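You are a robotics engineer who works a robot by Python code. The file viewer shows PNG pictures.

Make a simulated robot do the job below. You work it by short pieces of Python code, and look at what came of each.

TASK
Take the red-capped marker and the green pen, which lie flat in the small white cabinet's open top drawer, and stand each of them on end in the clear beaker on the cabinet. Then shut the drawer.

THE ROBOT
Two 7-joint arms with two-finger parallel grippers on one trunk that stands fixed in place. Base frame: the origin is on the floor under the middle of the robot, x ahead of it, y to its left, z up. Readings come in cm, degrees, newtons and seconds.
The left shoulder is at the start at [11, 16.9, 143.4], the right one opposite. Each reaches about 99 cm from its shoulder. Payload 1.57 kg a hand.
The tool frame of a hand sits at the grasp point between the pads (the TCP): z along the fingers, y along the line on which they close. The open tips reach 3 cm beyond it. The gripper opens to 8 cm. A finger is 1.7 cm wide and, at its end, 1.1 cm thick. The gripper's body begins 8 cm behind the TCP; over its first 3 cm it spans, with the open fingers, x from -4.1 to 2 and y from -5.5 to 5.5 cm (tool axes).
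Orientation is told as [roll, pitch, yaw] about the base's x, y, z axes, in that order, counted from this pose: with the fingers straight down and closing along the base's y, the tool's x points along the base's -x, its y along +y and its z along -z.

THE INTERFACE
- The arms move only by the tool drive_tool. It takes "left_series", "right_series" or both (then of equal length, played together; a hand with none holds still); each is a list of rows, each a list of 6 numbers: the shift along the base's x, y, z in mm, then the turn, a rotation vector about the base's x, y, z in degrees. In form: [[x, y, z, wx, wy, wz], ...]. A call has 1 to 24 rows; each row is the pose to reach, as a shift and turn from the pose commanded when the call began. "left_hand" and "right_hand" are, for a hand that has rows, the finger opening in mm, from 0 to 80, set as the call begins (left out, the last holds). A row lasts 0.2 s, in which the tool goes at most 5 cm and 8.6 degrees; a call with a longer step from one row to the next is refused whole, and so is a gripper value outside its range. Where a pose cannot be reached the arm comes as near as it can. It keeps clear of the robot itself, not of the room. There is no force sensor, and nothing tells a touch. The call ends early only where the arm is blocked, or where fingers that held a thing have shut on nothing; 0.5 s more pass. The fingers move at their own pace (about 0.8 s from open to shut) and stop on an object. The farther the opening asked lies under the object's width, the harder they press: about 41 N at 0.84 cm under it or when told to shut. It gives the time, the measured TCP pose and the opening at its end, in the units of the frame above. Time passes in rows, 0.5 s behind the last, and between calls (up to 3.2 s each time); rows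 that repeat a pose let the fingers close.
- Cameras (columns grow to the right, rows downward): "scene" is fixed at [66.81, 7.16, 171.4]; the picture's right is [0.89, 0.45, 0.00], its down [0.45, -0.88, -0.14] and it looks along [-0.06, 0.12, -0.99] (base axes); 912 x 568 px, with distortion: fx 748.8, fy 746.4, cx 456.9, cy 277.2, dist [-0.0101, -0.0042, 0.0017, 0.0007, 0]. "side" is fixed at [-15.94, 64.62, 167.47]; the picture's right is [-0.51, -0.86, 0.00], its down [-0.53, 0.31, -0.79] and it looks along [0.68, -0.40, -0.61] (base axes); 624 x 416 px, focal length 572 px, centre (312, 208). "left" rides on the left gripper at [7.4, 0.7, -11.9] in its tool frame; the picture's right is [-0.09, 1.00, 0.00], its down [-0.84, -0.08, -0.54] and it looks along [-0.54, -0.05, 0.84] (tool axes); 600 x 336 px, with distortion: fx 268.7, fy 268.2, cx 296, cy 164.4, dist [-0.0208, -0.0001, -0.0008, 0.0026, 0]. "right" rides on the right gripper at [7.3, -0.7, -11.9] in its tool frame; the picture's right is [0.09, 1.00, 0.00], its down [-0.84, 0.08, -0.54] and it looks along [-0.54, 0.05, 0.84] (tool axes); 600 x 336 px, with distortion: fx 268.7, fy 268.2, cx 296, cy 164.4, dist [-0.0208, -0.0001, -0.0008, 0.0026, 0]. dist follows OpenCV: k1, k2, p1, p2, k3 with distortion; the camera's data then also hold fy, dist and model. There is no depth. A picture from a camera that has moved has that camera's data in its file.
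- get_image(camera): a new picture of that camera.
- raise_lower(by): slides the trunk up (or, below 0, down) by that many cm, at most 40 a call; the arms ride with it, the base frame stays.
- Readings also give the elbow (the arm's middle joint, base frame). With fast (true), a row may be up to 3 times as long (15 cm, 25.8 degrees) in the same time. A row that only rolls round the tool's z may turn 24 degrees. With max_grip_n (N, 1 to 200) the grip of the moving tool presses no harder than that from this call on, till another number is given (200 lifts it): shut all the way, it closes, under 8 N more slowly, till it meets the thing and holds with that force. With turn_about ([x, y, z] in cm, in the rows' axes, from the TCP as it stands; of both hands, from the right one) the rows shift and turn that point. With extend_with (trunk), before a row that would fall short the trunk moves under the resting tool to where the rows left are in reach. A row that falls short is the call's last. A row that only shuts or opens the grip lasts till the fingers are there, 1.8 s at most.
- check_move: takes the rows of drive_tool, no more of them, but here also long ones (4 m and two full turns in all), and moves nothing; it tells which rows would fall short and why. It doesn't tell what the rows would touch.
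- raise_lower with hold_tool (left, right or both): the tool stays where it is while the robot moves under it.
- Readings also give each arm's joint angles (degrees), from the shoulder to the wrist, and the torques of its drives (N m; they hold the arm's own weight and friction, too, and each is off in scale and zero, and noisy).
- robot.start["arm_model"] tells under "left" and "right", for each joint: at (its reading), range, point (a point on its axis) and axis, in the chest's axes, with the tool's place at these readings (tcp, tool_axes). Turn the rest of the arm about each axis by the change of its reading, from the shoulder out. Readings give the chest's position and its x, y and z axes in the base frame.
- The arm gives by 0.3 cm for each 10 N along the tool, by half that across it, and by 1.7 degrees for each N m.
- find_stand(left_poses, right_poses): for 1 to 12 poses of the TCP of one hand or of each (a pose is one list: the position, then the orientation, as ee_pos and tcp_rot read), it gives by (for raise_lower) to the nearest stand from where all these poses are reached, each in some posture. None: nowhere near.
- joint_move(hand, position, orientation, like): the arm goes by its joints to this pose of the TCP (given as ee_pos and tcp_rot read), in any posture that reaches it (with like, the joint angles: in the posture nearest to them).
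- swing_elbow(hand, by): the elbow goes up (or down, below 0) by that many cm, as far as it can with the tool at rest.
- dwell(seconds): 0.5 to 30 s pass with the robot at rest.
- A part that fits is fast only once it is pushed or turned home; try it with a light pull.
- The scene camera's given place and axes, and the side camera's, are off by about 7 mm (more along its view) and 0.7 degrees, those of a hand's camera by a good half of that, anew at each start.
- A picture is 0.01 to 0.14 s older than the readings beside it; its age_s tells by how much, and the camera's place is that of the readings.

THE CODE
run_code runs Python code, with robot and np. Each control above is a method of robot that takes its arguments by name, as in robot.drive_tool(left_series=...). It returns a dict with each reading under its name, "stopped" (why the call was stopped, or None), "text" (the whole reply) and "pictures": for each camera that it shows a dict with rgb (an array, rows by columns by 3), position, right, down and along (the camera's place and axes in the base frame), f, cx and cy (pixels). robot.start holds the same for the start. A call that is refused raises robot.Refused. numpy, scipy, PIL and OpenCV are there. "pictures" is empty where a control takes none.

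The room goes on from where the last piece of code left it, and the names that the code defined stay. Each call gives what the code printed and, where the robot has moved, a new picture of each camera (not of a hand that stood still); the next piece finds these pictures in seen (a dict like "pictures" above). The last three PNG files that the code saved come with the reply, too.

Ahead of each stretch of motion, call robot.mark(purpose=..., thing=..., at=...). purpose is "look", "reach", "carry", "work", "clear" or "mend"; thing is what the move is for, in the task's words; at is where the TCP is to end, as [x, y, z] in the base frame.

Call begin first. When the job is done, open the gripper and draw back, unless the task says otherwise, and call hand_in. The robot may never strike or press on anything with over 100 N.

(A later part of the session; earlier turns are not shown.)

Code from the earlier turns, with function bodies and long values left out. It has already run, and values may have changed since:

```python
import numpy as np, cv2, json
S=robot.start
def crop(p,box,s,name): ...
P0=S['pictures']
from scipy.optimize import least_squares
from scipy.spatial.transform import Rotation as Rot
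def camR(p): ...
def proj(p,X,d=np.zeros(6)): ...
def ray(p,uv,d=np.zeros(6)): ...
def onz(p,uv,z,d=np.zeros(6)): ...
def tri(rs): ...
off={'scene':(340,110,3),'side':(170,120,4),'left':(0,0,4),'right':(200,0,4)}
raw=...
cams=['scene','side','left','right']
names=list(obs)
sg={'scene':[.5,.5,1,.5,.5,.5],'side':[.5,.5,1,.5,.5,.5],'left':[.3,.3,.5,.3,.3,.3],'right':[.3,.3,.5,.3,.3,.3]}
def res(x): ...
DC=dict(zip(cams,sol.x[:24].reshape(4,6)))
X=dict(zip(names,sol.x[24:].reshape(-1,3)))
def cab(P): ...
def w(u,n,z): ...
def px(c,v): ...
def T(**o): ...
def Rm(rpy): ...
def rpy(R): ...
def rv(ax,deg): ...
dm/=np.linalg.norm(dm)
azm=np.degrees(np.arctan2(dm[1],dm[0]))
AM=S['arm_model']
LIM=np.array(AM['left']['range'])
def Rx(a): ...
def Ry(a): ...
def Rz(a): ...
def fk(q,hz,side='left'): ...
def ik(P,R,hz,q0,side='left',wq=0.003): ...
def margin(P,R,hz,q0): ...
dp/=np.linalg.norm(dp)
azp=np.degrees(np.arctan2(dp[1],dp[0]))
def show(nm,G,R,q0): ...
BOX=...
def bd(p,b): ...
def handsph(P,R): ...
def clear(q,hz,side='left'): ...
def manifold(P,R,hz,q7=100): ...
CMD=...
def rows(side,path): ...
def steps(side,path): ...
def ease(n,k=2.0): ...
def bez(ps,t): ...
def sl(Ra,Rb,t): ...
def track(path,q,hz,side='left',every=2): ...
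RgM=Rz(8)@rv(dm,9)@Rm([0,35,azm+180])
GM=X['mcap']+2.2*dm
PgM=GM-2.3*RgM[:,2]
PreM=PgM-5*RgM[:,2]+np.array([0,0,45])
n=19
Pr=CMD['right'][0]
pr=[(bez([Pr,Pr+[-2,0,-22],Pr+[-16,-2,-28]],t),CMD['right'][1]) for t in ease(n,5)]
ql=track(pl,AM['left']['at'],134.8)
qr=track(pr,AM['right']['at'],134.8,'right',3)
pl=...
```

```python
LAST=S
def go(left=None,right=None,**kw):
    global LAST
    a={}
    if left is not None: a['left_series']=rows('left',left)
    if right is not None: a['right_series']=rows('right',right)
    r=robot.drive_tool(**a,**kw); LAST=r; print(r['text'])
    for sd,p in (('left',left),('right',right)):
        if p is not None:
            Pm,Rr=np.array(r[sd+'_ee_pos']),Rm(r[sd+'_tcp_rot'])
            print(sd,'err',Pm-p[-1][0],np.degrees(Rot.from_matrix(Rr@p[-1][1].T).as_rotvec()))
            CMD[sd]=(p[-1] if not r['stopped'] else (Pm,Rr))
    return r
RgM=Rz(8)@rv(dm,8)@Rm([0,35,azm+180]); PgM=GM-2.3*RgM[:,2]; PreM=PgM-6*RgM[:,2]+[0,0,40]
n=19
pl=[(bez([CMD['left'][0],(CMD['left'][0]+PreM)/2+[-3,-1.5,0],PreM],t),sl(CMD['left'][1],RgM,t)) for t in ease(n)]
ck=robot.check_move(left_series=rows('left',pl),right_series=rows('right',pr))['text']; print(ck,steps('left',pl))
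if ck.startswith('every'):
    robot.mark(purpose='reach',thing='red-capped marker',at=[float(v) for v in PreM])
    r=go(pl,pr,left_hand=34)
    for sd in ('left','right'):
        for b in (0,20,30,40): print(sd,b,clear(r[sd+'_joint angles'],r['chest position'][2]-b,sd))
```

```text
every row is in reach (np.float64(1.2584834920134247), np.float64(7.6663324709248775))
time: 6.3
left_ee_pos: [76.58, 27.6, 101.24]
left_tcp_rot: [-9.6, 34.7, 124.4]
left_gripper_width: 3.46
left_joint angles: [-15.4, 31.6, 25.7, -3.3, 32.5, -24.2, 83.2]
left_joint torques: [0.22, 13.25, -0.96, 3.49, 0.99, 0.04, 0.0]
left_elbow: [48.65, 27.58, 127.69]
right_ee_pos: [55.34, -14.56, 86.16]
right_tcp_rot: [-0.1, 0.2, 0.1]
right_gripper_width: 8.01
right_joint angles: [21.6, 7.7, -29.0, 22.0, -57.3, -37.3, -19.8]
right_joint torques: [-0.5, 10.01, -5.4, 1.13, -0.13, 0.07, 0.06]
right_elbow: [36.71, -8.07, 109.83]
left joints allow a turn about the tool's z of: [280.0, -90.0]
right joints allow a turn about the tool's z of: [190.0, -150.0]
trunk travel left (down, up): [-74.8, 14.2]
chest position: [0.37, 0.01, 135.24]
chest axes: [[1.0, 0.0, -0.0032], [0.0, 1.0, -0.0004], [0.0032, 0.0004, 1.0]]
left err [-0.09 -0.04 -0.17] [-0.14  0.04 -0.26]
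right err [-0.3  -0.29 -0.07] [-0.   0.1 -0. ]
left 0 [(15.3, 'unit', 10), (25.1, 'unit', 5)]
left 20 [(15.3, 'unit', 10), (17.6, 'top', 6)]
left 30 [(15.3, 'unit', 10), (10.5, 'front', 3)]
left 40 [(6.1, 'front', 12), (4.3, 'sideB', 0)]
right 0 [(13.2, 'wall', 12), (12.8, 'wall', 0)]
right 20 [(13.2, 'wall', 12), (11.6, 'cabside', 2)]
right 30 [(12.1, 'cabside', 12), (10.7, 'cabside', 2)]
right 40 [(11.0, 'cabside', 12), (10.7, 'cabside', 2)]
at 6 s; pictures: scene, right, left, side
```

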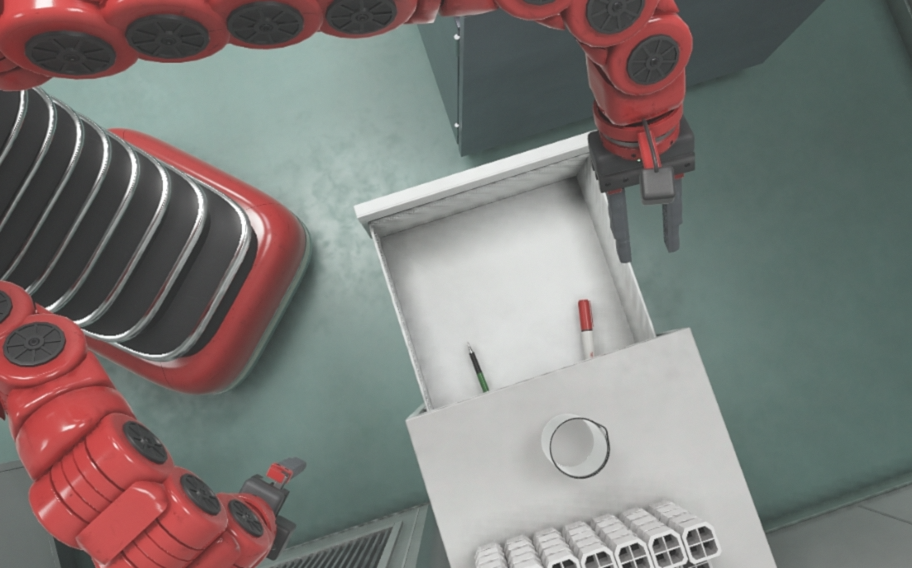

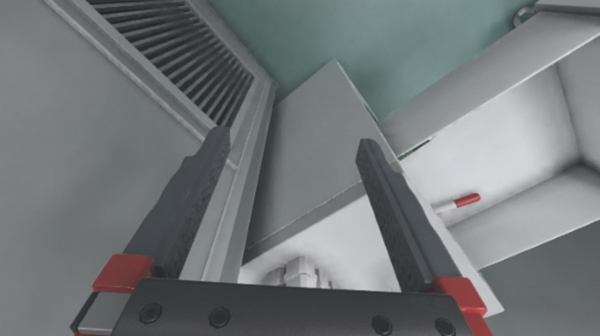

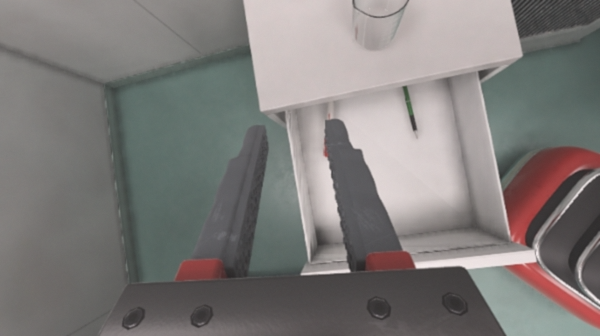

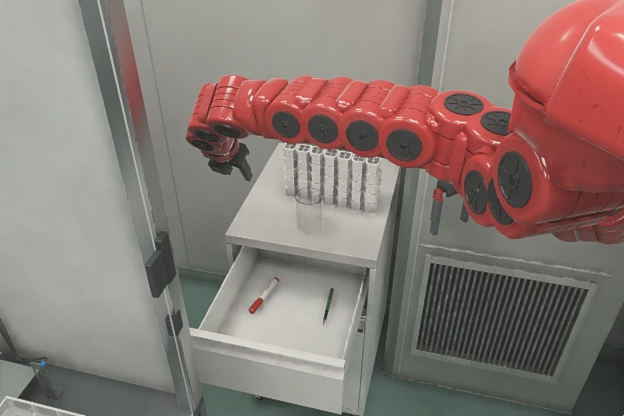

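```python
P1=dict(seen); L1=LAST
def trunk(by,**kw):
    global LAST
    r=robot.raise_lower(by=by,**kw); LAST=r; print(r['text'])
    for sd in ('left','right'): CMD[sd]=(np.array(r[sd+'_ee_pos']),Rm(r[sd+'_tcp_rot']))
    return r
robot.mark(purpose='reach',thing='red-capped marker',at=[76.6,27.6,61.3])
r=trunk(-40)
```

```text
time: 11.8
left_ee_pos: [76.47, 27.55, 61.38]
left_tcp_rot: [-9.7, 34.7, 124.4]
left_gripper_width: 3.46
left_joint angles: [-15.6, 31.7, 25.8, -3.3, 32.2, -24.2, 83.3]
left_joint torques: [0.45, 13.77, -1.03, 3.45, 1.11, 0.08, 0.05]
left_elbow: [48.69, 27.76, 87.63]
right_ee_pos: [55.36, -14.59, 46.29]
right_tcp_rot: [-0.1, 0.2, 0.1]
right_gripper_width: 8.01
right_joint angles: [21.9, 7.7, -29.4, 21.9, -57.9, -37.3, -19.7]
right_joint torques: [0.25, 9.62, -5.2, 2.23, -0.03, -0.08, 0.08]
right_elbow: [36.62, -8.2, 69.96]
trunk travel left (down, up): [-34.8, 54.2]
chest position: [0.37, 0.04, 94.95]
chest axes: [[1.0, 0.0, -0.0031], [0.0, 1.0, -0.0005], [0.0031, 0.0005, 1.0]]
at 12 s; pictures: scene, right, left, side
```

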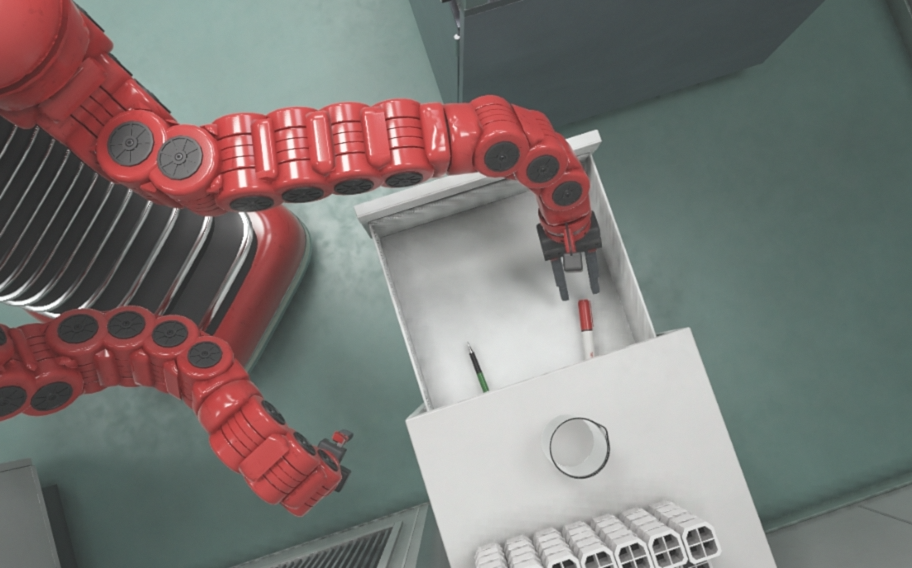

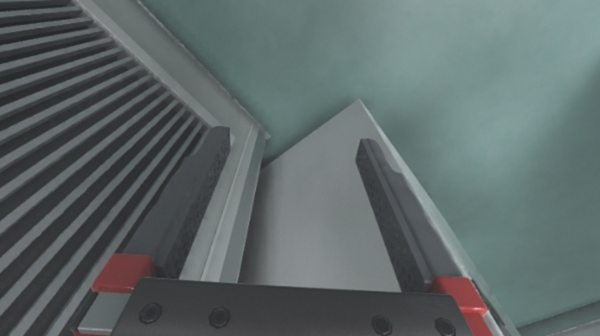

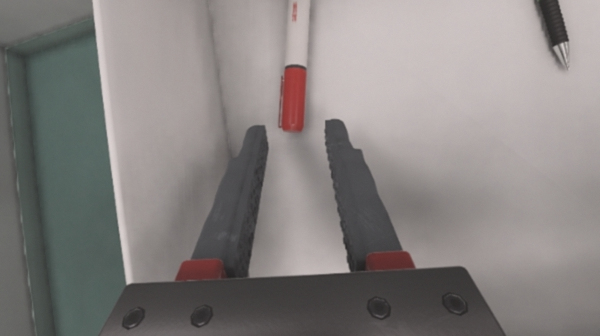

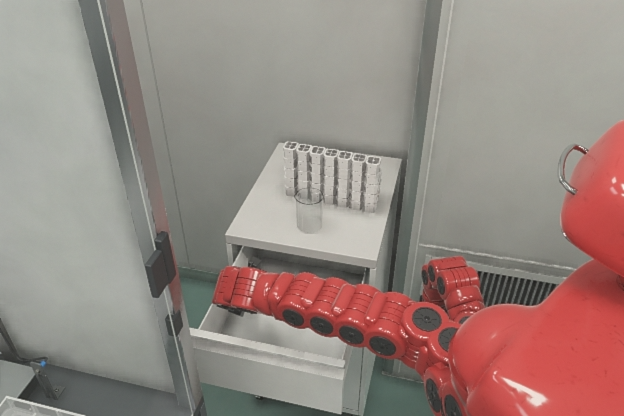

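```python
P2=dict(seen); L2=LAST
crop(P2['left'],(220,0,600,200),4,'a.png')
crop(P1['left'],(230,0,560,290),4,'b.png')
crop(P1['right'],(350,90,600,336),5,'c.png')
for nm,p,c in (('P2l',P2['left'],'left'),('P1l',P1['left'],'left'),('P1r',P1['right'],'right')):
    print(nm,{n:proj(p,X[n],DC[c]).round(1).tolist() for n in names})
```

```text
P2l {'A': [59755.4, -41029.7], 'B': [-220.4, -231.1], 'C': [-1825397524.3, -854089361.9], 'Ci': [-115075941525.4, -47370440493.8], 'D': [93.7, 768.5], 'Di': [74.1, 736.2], 'mcap': [288.8, 126.3], 'mmid': [293.4, 64.2], 'ptip': [566.6, 60.4], 'pbg': [546.1, -11.0], 'pb': [563.0, 34.4], 'pend': [515.3, -115.9], 'rim': [229.7, 822.8], 'backB': [635.4, 956.2], 'flD': [263.9, 363.4], 'wallD': [172.9, 568.2]}
P1l {'A': [523.1, 51.3], 'B': [260.3, 107.8], 'C': [538.1, 258.4], 'Ci': [536.7, 247.2], 'D': [303.1, 281.6], 'Di': [301.3, 271.4], 'mcap': [328.4, 155.1], 'mmid': [330.1, 133.6], 'ptip': [418.1, 135.6], 'pbg': [412.4, 112.4], 'pb': [416.7, 127.6], 'pend': [403.8, 76.8], 'rim': [381.7, -15.7], 'backB': [222.7, -142.6], 'flD': [317.5, 242.8], 'wallD': [309.8, 260.8]}
P1r {'A': [402.2, 171.2], 'B': [502.5, 309.2], 'C': [677.6, -1.4], 'Ci': [659.6, 11.4], 'D': [684.1, 211.1], 'Di': [671.5, 217.3], 'mcap': [478.1, 195.4], 'mmid': [455.3, 203.5], 'ptip': [436.4, 133.1], 'pbg': [411.6, 149.8], 'pb': [428.2, 139.1], 'pend': [376.7, 173.5], 'rim': [432.3, 340.5], 'backB': [300.7, 376.0], 'flD': [576.2, 158.4], 'wallD': [641.2, 198.1]}
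at 12 s; pictures: a.png, b.png, c.png
```

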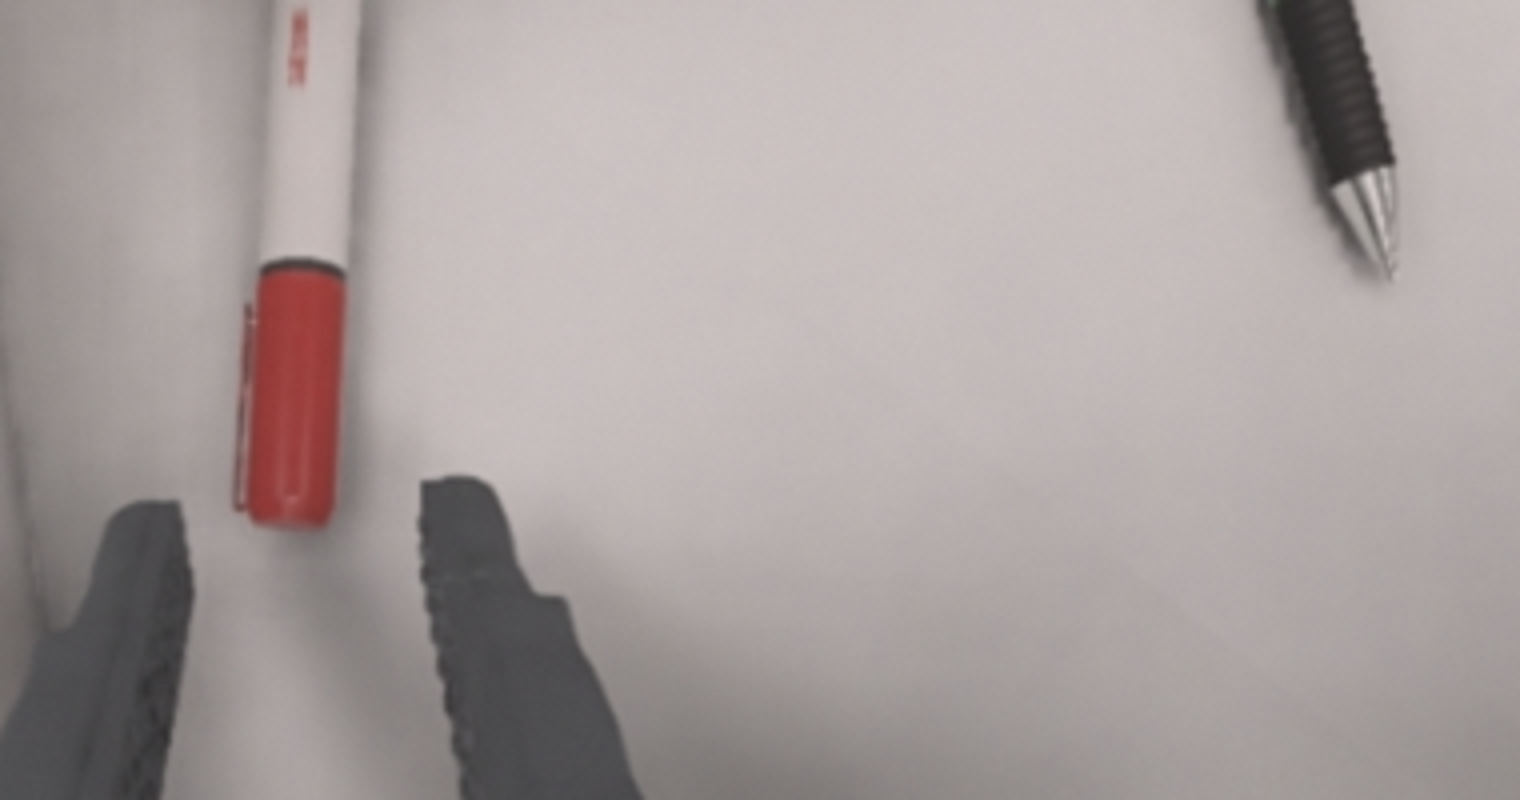

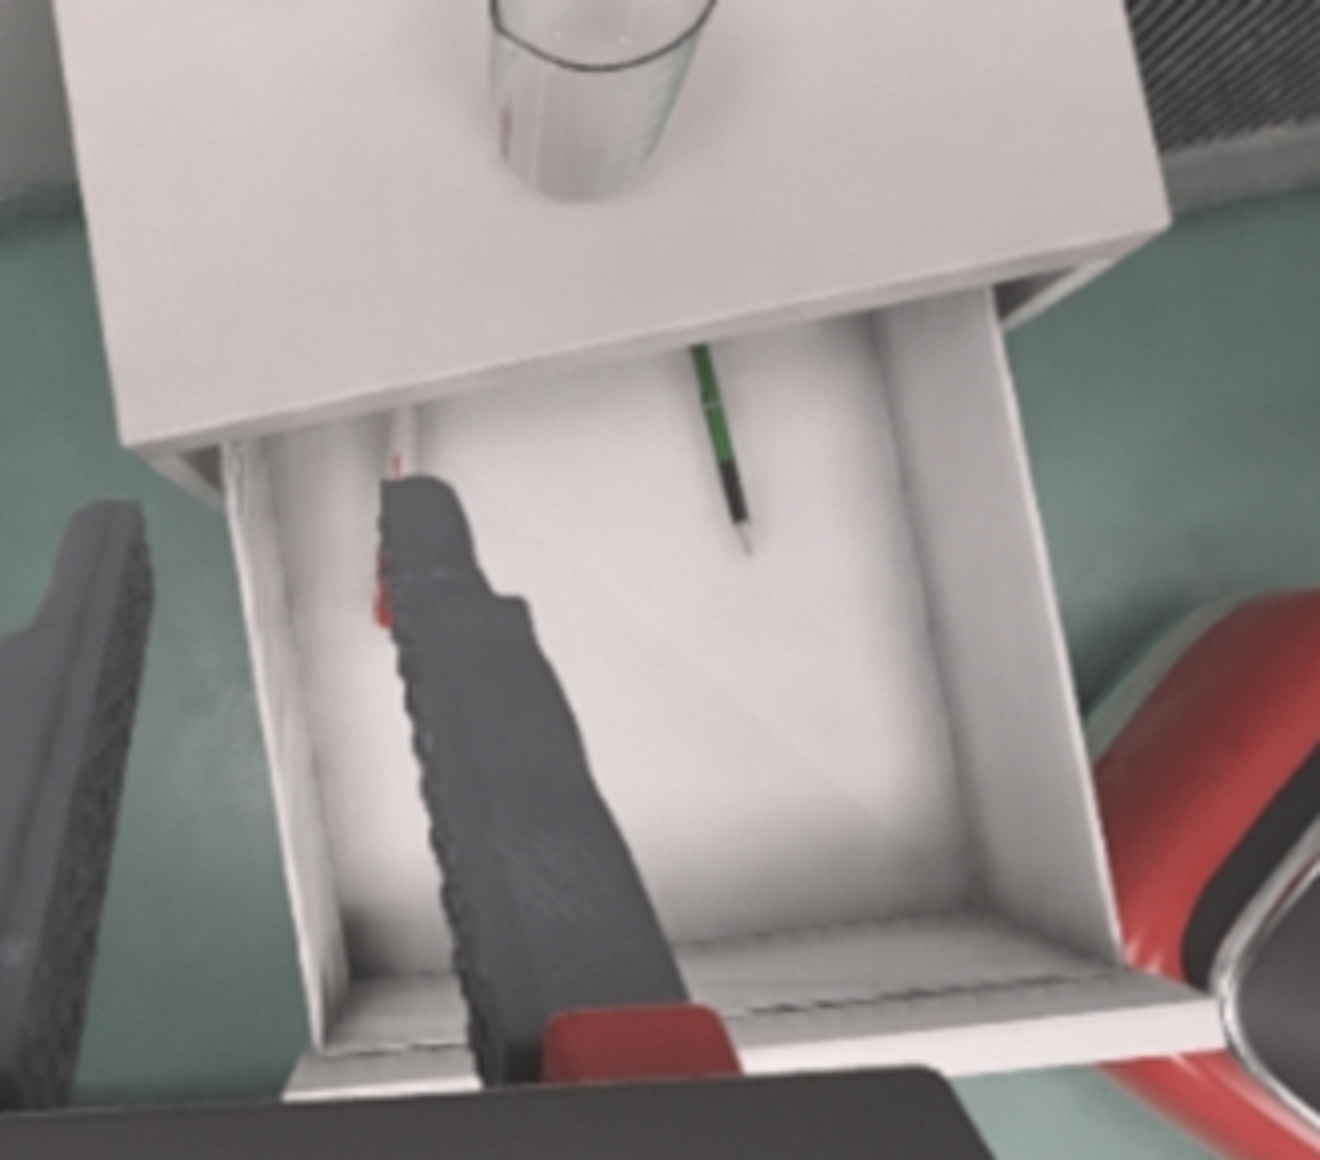

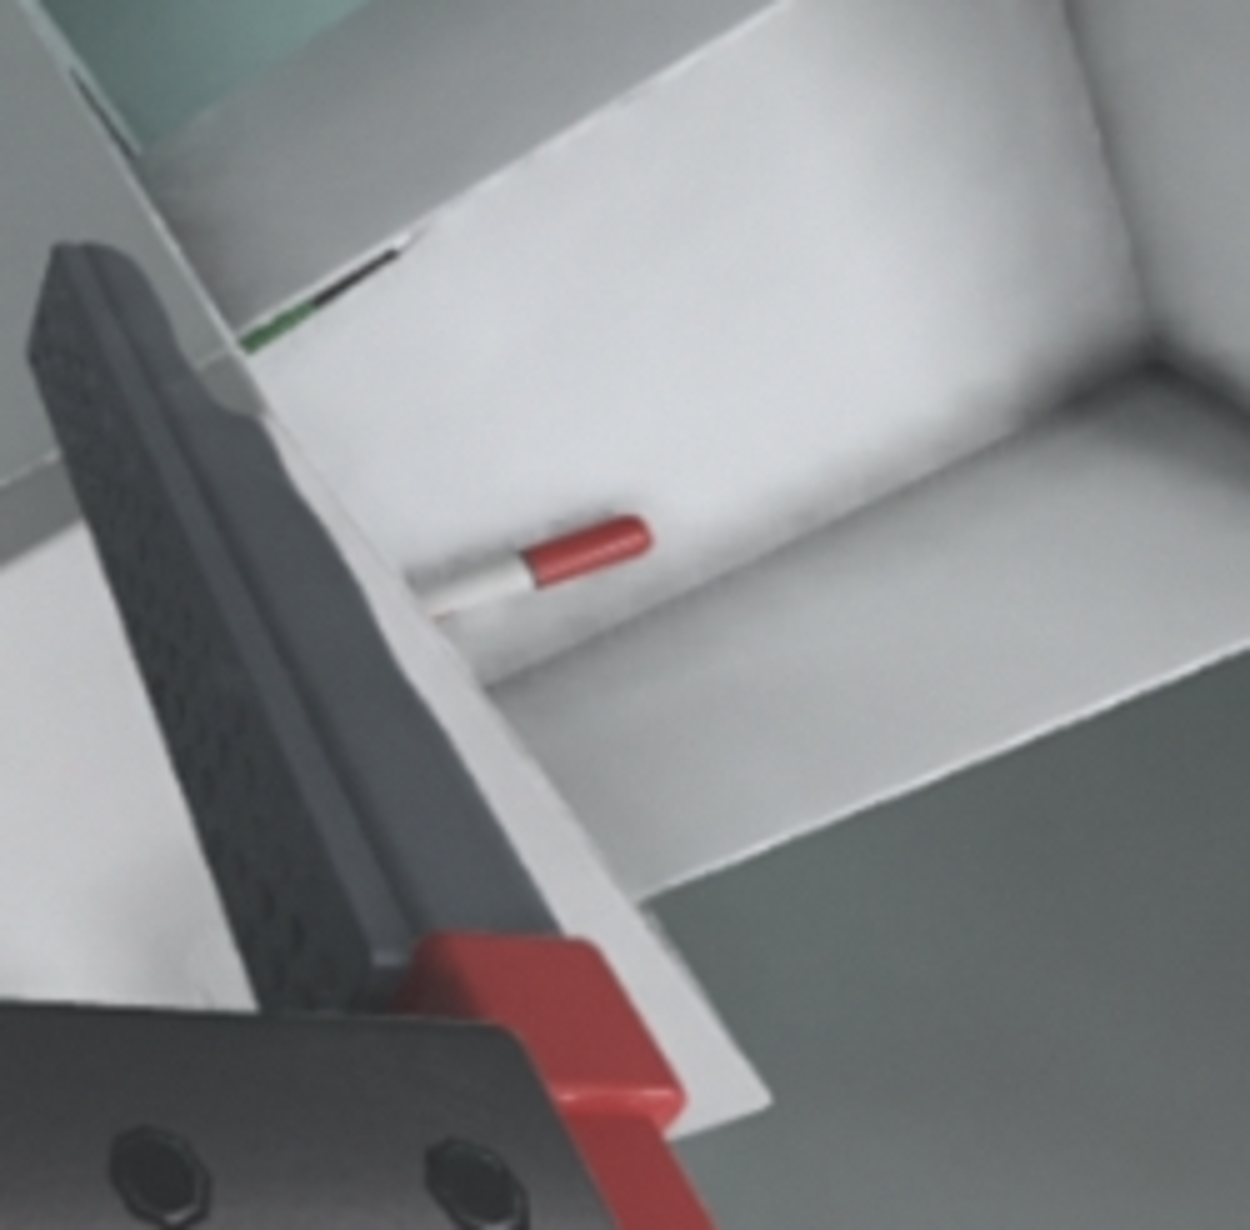

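```python
crop(P2['scene'],(450,260,620,400),8,'a.png')
crop(P1['scene'],(590,180,710,280),8,'b.png')
crop(P0['side'],(235,265,345,335),12,'c.png')
```

```text
at 12 s; pictures: a.png, b.png, c.png
```

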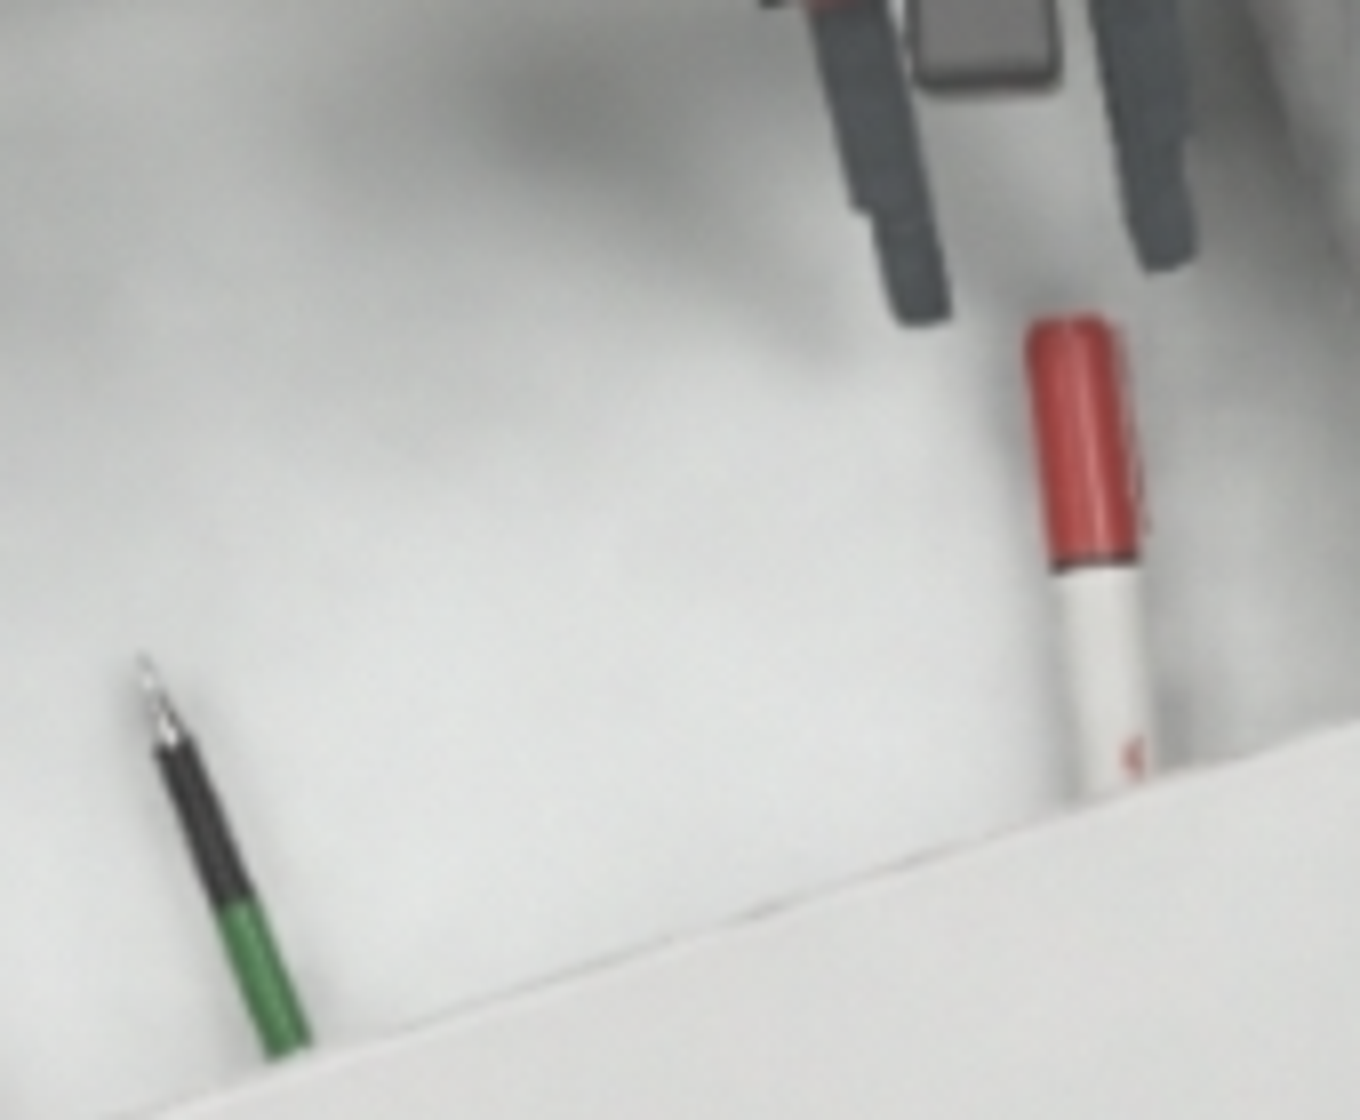

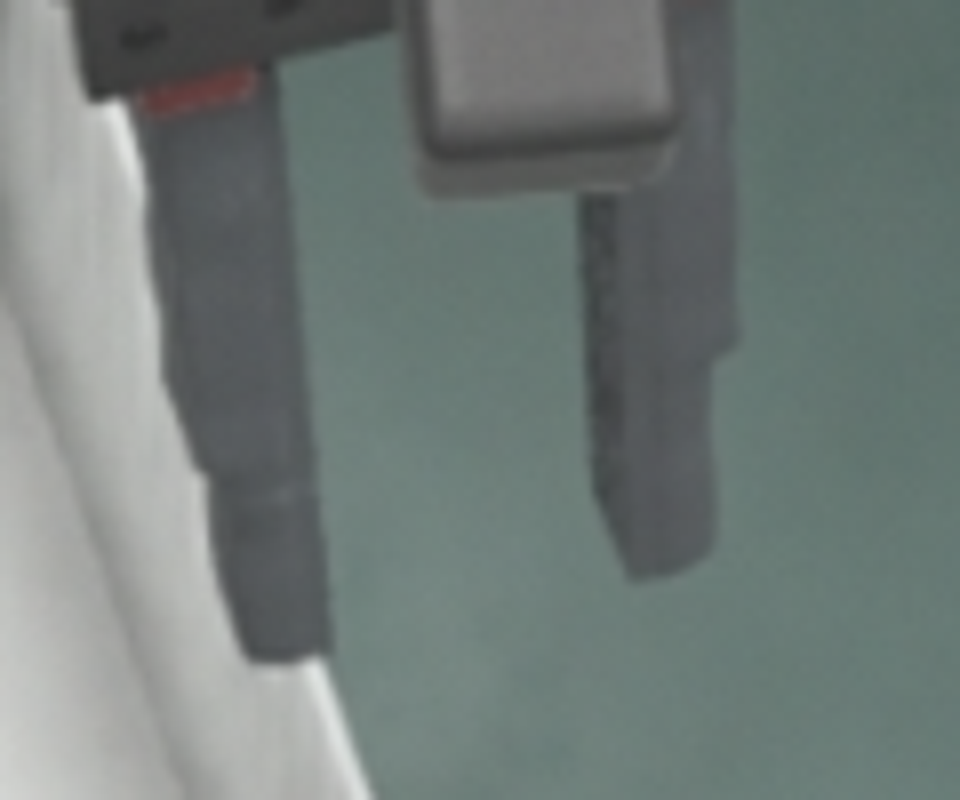

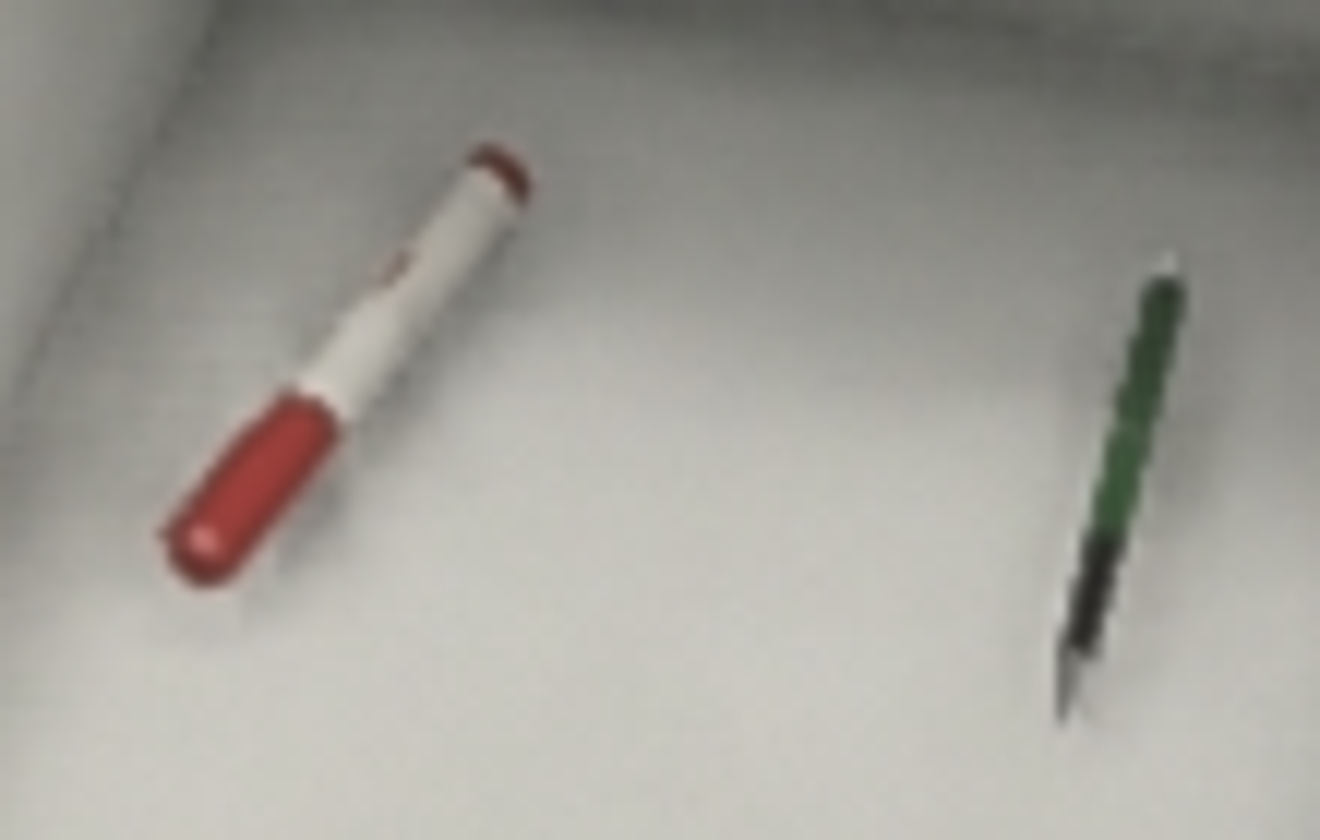

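```python
V={'scene':('scene',P0['scene']),'side':('side',P0['side']),'left':('left',P0['left']),'right':('right',P0['right']),'l1':('left',P1['left']),'l2':('left',P2['left']),'r1':('right',P1['right'])}
OB={n:{c:np.array(off[c][:2])+np.array(v)/off[c][2] for c,v in o.items()} for n,o in raw.items()}
def add(view,o,s,**k):
    for n,v in k.items(): OB.setdefault(n,{})[view]=np.array(o)+np.array(v)/s
add('l2',(220,0),4,mcap=(290,526),mmid=(303,272),ptip=(1394,283),pb=(1364,178))
add('l1',(230,0),4,A=(1171,220),B=(121,444),ptip=(749,555),pb=(740,521),pbg=(726,461),Ci=(1222,998),C=(1227,1044),Di=(283,1099))
add('r1',(350,90),5,mcap=(648,532),mmid=(533,571),pb=(396,250),pbg=(313,302),A=(268,412),B=(772,1103))
add('scene',(450,260),8,mcap=(1068,316),mmid=(1095,561),ptip=(141,652),pb=(172,742),pbg=(236,904))
add('side',(235,265),12,mcap=(196,558),mmid=(312,416),ptip=(1061,728),pb=(1079,653),pbg=(1105,539),pend=(1166,282))
FO=[(P0['left'],'left',S,-1,(150+388/5,100+143/5)),(P0['left'],'left',S,1,(150+1068/5,100+88/5)),
(P2['left'],'left',L2,-1,(220+180/4,501/4)),(P2['left'],'left',L2,1,(220+421/4,482/4)),
(P1['scene'],'scene',L1,1,(590+330/8,180+655/8)),(P1['scene'],'scene',L1,-1,(590+630/8,180+582/8)),
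(P2['scene'],'scene',L2,1,(450+951/8,260+319/8)),(P2['scene'],'scene',L2,-1,(450+1145/8,260+273/8))]
def BA(h=0.0):
    nm=list(OB); vs=list(V)
    def un(x): return x[:24].reshape(4,6),x[24:27],x[27:27+6*len(vs)].reshape(-1,6),x[27+6*len(vs):].reshape(-1,3)
    def res(x):
        D,F,E,Xx=un(x); r=[(D[i]/sg[c]) for i,c in enumerate(cams)]
        r+=[(F-[0.8,0,2.95])/[.1,.08,.1]]; r+=[(E/[.04,.04,.04,.08,.08,.08]).ravel()]
        for k,v in enumerate(vs):
            js=[j for j,n in enumerate(nm) if v in OB[n]]
            if js: r+=[((proj(V[v][1],Xx[js],D[cams.index(V[v][0])]+E[k])-np.array([OB[nm[j]][v] for j in js])+h)/0.45).ravel()]
        for p,c,L,s,uv in FO:
            Q=np.array(L['left_ee_pos'])+Rm(L['left_tcp_rot'])@[F[0],s*(L['left_gripper_width']/2+F[1]),F[2]]
            r+=[(proj(p,Q,D[cams.index(c)])-uv+h)/0.6]
        i=nm.index; r+=[[(Xx[i('A'),2]-Xx[i('B'),2])/.03,(Xx[i('C'),2]-Xx[i('D'),2])/.05,(Xx[i('pb'),2]-Xx[i('pbg'),2])/.04,(Xx[i('pb'),2]-Xx[i('ptip'),2])/.03,(Xx[i('pb'),2]-Xx[i('pend'),2])/.1,(Xx[i('mcap'),2]-Xx[i('mmid'),2])/.04]]
        return np.concatenate(r)
    x0=np.r_[np.zeros(24),.8,0,3,np.zeros(6*len(vs)),np.concatenate([X[n] if n in X else tri([ray(V[v][1],uv) for v,uv in OB[n].items()]) for n in nm])]
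    s=least_squares(res,x0,loss='soft_l1'); D,F,E,Xx=un(s.x); sd=un(np.sqrt(np.diag(np.linalg.inv(s.jac.T@s.jac))))[3]
    print('rms',np.sqrt(np.mean(s.fun**2)),s.cost,'F',F); print(D)
    for j,n in enumerate(nm): print(n,Xx[j],sd[j])
    return dict(zip(cams,D)),dict(zip(nm,Xx))
_=BA(0.5); DC,X=BA(0.0)
```

```text
rms 0.7381630655488609 42.88149363182529 F [0.75 0.09 2.95]
[[ 0.06 -0.53  0.45  0.66 -0.01  0.23]
 [ 0.27 -0.01  0.12  0.2  -0.09 -0.06]
 [-0.12  0.03 -0.    0.25 -0.38  0.05]
 [ 0.05 -0.37 -0.55 -0.25 -0.21  0.09]]
A [63.61 -0.88 72.56] [0.12 0.12 0.21]
B [91.27 26.73 72.56] [0.1  0.08 0.21]
C [43.5  21.52 69.31] [0.12 0.13 0.23]
Ci [44.75 20.27 69.51] [0.12 0.13 0.24]
D [68.77 46.84 69.31] [0.11 0.1  0.23]
Di [70.05 45.59 69.46] [0.11 0.1  0.27]
mcap [79.   26.53 55.11] [0.1  0.07 0.25]
mmid [81.59 22.45 55.12] [0.1  0.08 0.25]
ptip [65.97 12.58 54.52] [0.1  0.1  0.22]
pbg [69.84  9.08 54.53] [0.11 0.1  0.22]
pb [67.34 11.33 54.52] [0.1  0.1  0.22]
pend [75.79  3.72 54.52] [0.16 0.15 0.24]
rim [83.38  6.31 81.91] [0.12 0.1  0.23]
backB [124.42  -6.48  72.18] [0.5  0.21 0.45]
flD [69.6  44.5  52.95] [0.14 0.21 0.48]
wallD [69.61 44.58 65.43] [0.12 0.18 0.36]
rms 0.7241623780187092 41.14128323391997 F [0.75 0.09 2.94]
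[[ 0.05 -0.53  0.43  0.62  0.02  0.21]
 [ 0.25  0.05  0.01  0.12 -0.05 -0.09]
 [-0.14  0.02 -0.02  0.17 -0.31  0.04]
 [ 0.   -0.43 -0.58 -0.3  -0.16  0.1 ]]
A [63.6  -0.89 72.55] [0.12 0.11 0.21]
B [91.28 26.73 72.55] [0.1  0.08 0.21]
C [43.49 21.54 69.26] [0.12 0.13 0.23]
Ci [44.74 20.28 69.47] [0.12 0.13 0.24]
D [68.78 46.87 69.26] [0.11 0.09 0.24]
Di [70.06 45.61 69.41] [0.11 0.1  0.27]
mcap [79.   26.53 55.11] [0.1  0.07 0.25]
mmid [81.59 22.45 55.12] [0.1  0.08 0.25]
ptip [65.96 12.59 54.52] [0.1  0.1  0.22]
pbg [69.83  9.08 54.53] [0.11 0.1  0.23]
pb [67.33 11.33 54.52] [0.1  0.1  0.22]
pend [75.78  3.72 54.52] [0.16 0.15 0.24]
rim [83.37  6.31 81.91] [0.12 0.1  0.23]
backB [124.36  -6.47  72.26] [0.5  0.21 0.45]
flD [69.61 44.51 52.93] [0.14 0.21 0.48]
wallD [69.61 44.61 65.39] [0.12 0.18 0.37]
at 12 s; pictures: none, as the robot has not moved
```

```python
A=X['A'].copy(); U=X['B']-X['A']; U[2]=0; U/=np.linalg.norm(U); N=np.array([-U[1],U[0],0])
dm=X['mmid']-X['mcap']; dm[2]=0; dm/=np.linalg.norm(dm); azm=np.degrees(np.arctan2(dm[1],dm[0]))
mend=onz(P0['side'],np.array([235,265])+np.array([505,172])/12,55.1,DC['side']); print(azm,mend,(mend-X['mcap'])@dm)
RgM=Rz(7.5)@rv(dm,7)@Rm([0,35,azm+180])
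def lowest(R,wd): return min((R@[x,y,3])[2] for x in (-.8,.8) for y in (-wd/2-.8,wd/2+.8))
zT=54.15+0.08-lowest(RgM,3.0); print(zT)
G=X['mcap']+2.5*dm; G[2]=55.07
# contact point in tool frame: x=-0.4, y=0.08, z from the height
zt=(G[2]-zT-(-0.4)*RgM[2,0]-0.08*RgM[2,1])/RgM[2,2]; gM=np.array([-0.4,0.08,zt]); PgM=G-RgM@gM; print(gM,PgM)
pl=[(bez([CMD['left'][0],PgM-2.5*RgM[:,2],PgM],t),sl(CMD['left'][1],RgM,min(1,1.5*t))) for t in (0.15,0.42,0.7,0.9,1)]
ck=robot.check_move(left_series=rows('left',pl))['text']; print(ck, robot.check_move(left_series=rows('left',pl+[(PgM+[.5,0,0],RgM)]))['text'])
if ck.startswith('every'):
    robot.mark(purpose='reach',thing='red-capped marker',at=[float(v) for v in PgM])
    r=go(pl,left_hand=30)
    p=robot.get_image(camera='left')['pictures']['left']; crop(p,(200,0,400,200),6,'a.png')
    print({n:proj(p,X[n],DC['left']) for n in ('mcap','mmid')})
```

```text
-57.57237278624094 [86.07 15.26 55.1 ] 13.30304638117626
57.40487898499422
[-0.4   0.08  2.58] [79.44 25.17 57.4 ]
every row is in reach every row is in reach
time: 14.1
left_ee_pos: [79.36, 25.18, 57.47]
left_tcp_rot: [-8.6, 34.4, 125.1]
left_gripper_width: 3.04
left_joint angles: [-1.4, 28.8, 13.6, -1.7, 36.4, -22.6, 91.8]
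left_joint torques: [-0.18, 16.7, -0.24, 4.11, 1.01, 0.12, 0.0]
left_elbow: [50.51, 27.93, 84.2]
right_ee_pos: [55.36, -14.6, 46.24]
right_tcp_rot: [-0.1, 0.2, 0.1]
right_gripper_width: 8.01
right_joint angles: [22.0, 7.7, -29.4, 21.9, -57.9, -37.3, -19.7]
right_joint torques: [-0.34, 9.94, -5.16, 2.2, -0.06, 0.0, 0.07]
right_elbow: [36.62, -8.2, 69.96]
left joints allow a turn about the tool's z of: [280.0, -80.0]
trunk travel left (down, up): [-34.8, 54.2]
chest position: [0.37, 0.04, 94.95]
chest axes: [[1.0, 0.0, -0.0032], [0.0, 1.0, -0.0005], [0.0032, 0.0005, 1.0]]
left err [-0.08  0.01  0.07] [0.28 0.12 0.09]
{'mcap': array([296.12, 181.48]), 'mmid': array([300.63, 102.31])}
at 14 s; pictures: scene, left, side, a.png
```

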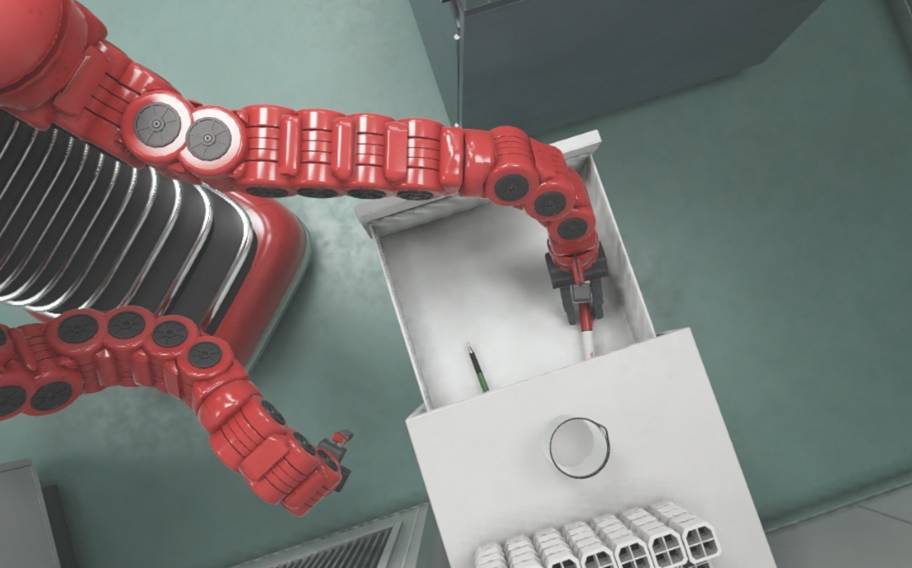

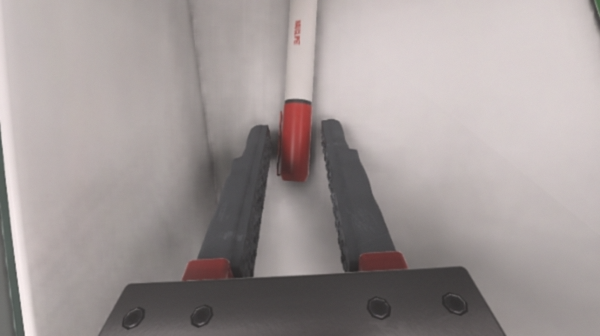

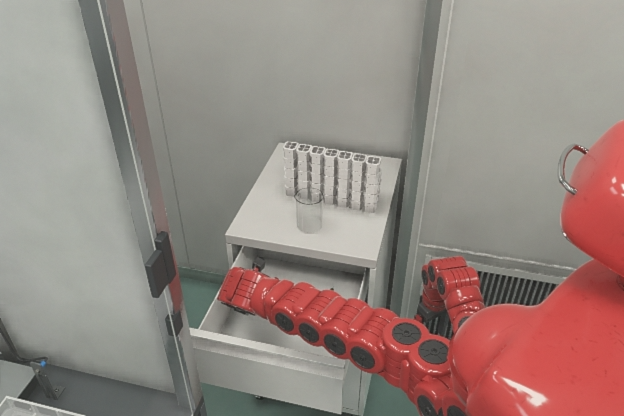

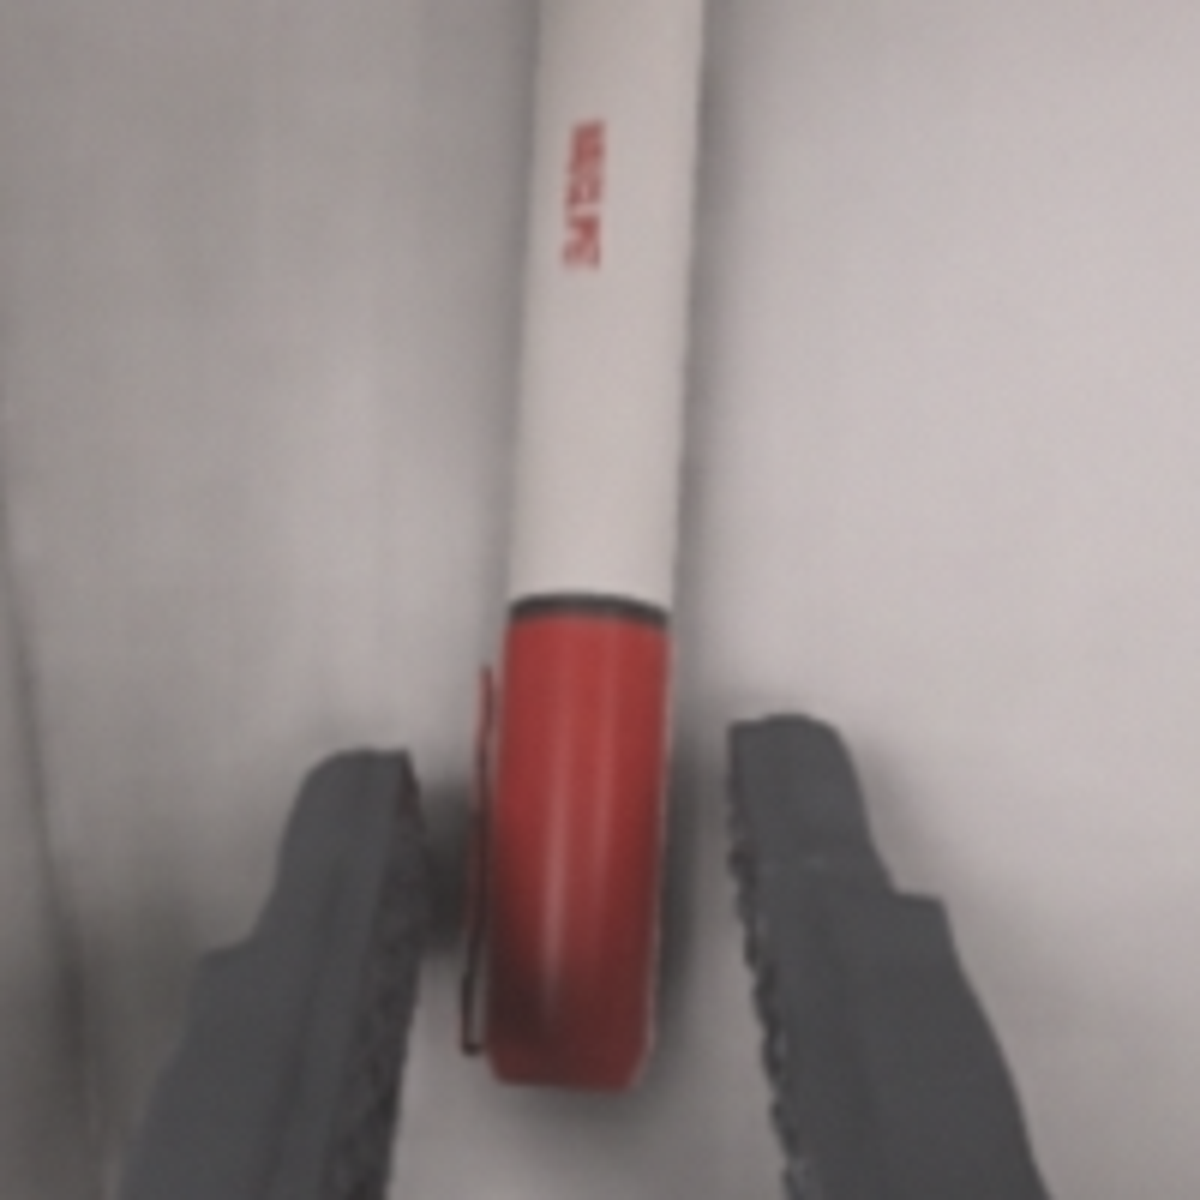

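```python
P3=dict(seen); L3=LAST
V['l3']=('left',P3['left'])
add('l3',(200,0),6,mcap=(565,1087),mmid=(588,619),t1=(589,122),t2=(582,268),c1=(486,666),c2=(470,1054))
add('l2',(220,0),4,t1=(300,8),t2=(296,87),c1=(249,304),c2=(238,511))
DC,X=BA(0.0)
```

```text
rms 0.7143302578487294 43.58334090361056 F [0.75 0.09 2.95]
[[ 0.03 -0.52  0.42  0.62  0.01  0.23]
 [ 0.27  0.03 -0.04  0.13 -0.02 -0.07]
 [-0.13  0.02  0.    0.18 -0.3   0.05]
 [-0.   -0.41 -0.54 -0.29 -0.16  0.11]]
A [63.64 -0.89 72.51] [0.11 0.11 0.2 ]
B [91.33 26.76 72.51] [0.1  0.08 0.2 ]
C [43.52 21.54 69.21] [0.11 0.13 0.22]
Ci [44.78 20.29 69.42] [0.12 0.13 0.23]
D [68.82 46.9  69.21] [0.11 0.09 0.23]
Di [70.09 45.64 69.36] [0.1  0.1  0.26]
mcap [79.07 26.56 55.01] [0.09 0.07 0.23]
mmid [81.66 22.52 55.02] [0.1  0.07 0.23]
ptip [66.01 12.6  54.47] [0.1  0.1  0.21]
pbg [69.88  9.1  54.48] [0.1  0.1  0.21]
pb [67.38 11.35 54.47] [0.1  0.1  0.21]
pend [75.83  3.74 54.47] [0.15 0.15 0.23]
rim [83.42  6.32 81.88] [0.11 0.1  0.22]
backB [124.47  -6.44  72.2 ] [0.49 0.2  0.44]
flD [69.65 44.56 52.85] [0.14 0.21 0.47]
wallD [69.65 44.64 65.33] [0.12 0.18 0.36]
t1 [83.77 19.06 56.99] [0.38 0.3  0.76]
t2 [83.33 19.99 56.3 ] [0.29 0.21 0.64]
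c1 [82.26 23.51 55.04] [0.17 0.08 0.46]
c2 [80.1  26.89 54.9 ] [0.11 0.08 0.36]
at 14 s; pictures: none, as the robot has not moved
```

```python
PgM=PgM+[0.08,0.03,-0.2]
robot.mark(purpose='reach',thing='red-capped marker',at=[float(v) for v in PgM])
r=go([(PgM,RgM)]*3,left_hand=0,max_grip_n=22)
p=robot.get_image(camera='left')['pictures']['left']; crop(p,(200,0,400,200),6,'a.png')
```

```text
time: 15.3
left_ee_pos: [79.54, 25.1, 57.25]
left_tcp_rot: [-8.2, 34.4, 125.3]
left_gripper_width: 1.95
left_joint angles: [1.3, 28.5, 11.7, -1.4, 36.1, -22.7, 93.3]
left_joint torques: [0.6, 17.42, -0.02, 3.68, 0.96, 0.24, 0.04]
left_elbow: [50.64, 28.11, 83.46]
right_ee_pos: [55.36, -14.6, 46.24]
right_tcp_rot: [-0.1, 0.2, 0.1]
right_gripper_width: 8.01
right_joint angles: [22.0, 7.7, -29.4, 21.9, -57.9, -37.3, -19.7]
right_joint torques: [-0.08, 9.99, -5.2, 2.36, -0.09, -0.1, 0.04]
right_elbow: [36.62, -8.2, 69.96]
left joints allow a turn about the tool's z of: [280.0, -80.0]
trunk travel left (down, up): [-34.8, 54.2]
chest position: [0.37, 0.04, 94.95]
chest axes: [[1.0, 0.0, -0.0032], [0.0, 1.0, -0.0005], [0.0032, 0.0005, 1.0]]
left err [ 0.02 -0.1   0.05] [0.09 0.39 0.07]
at 15 s; pictures: scene, left, side, a.png
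```

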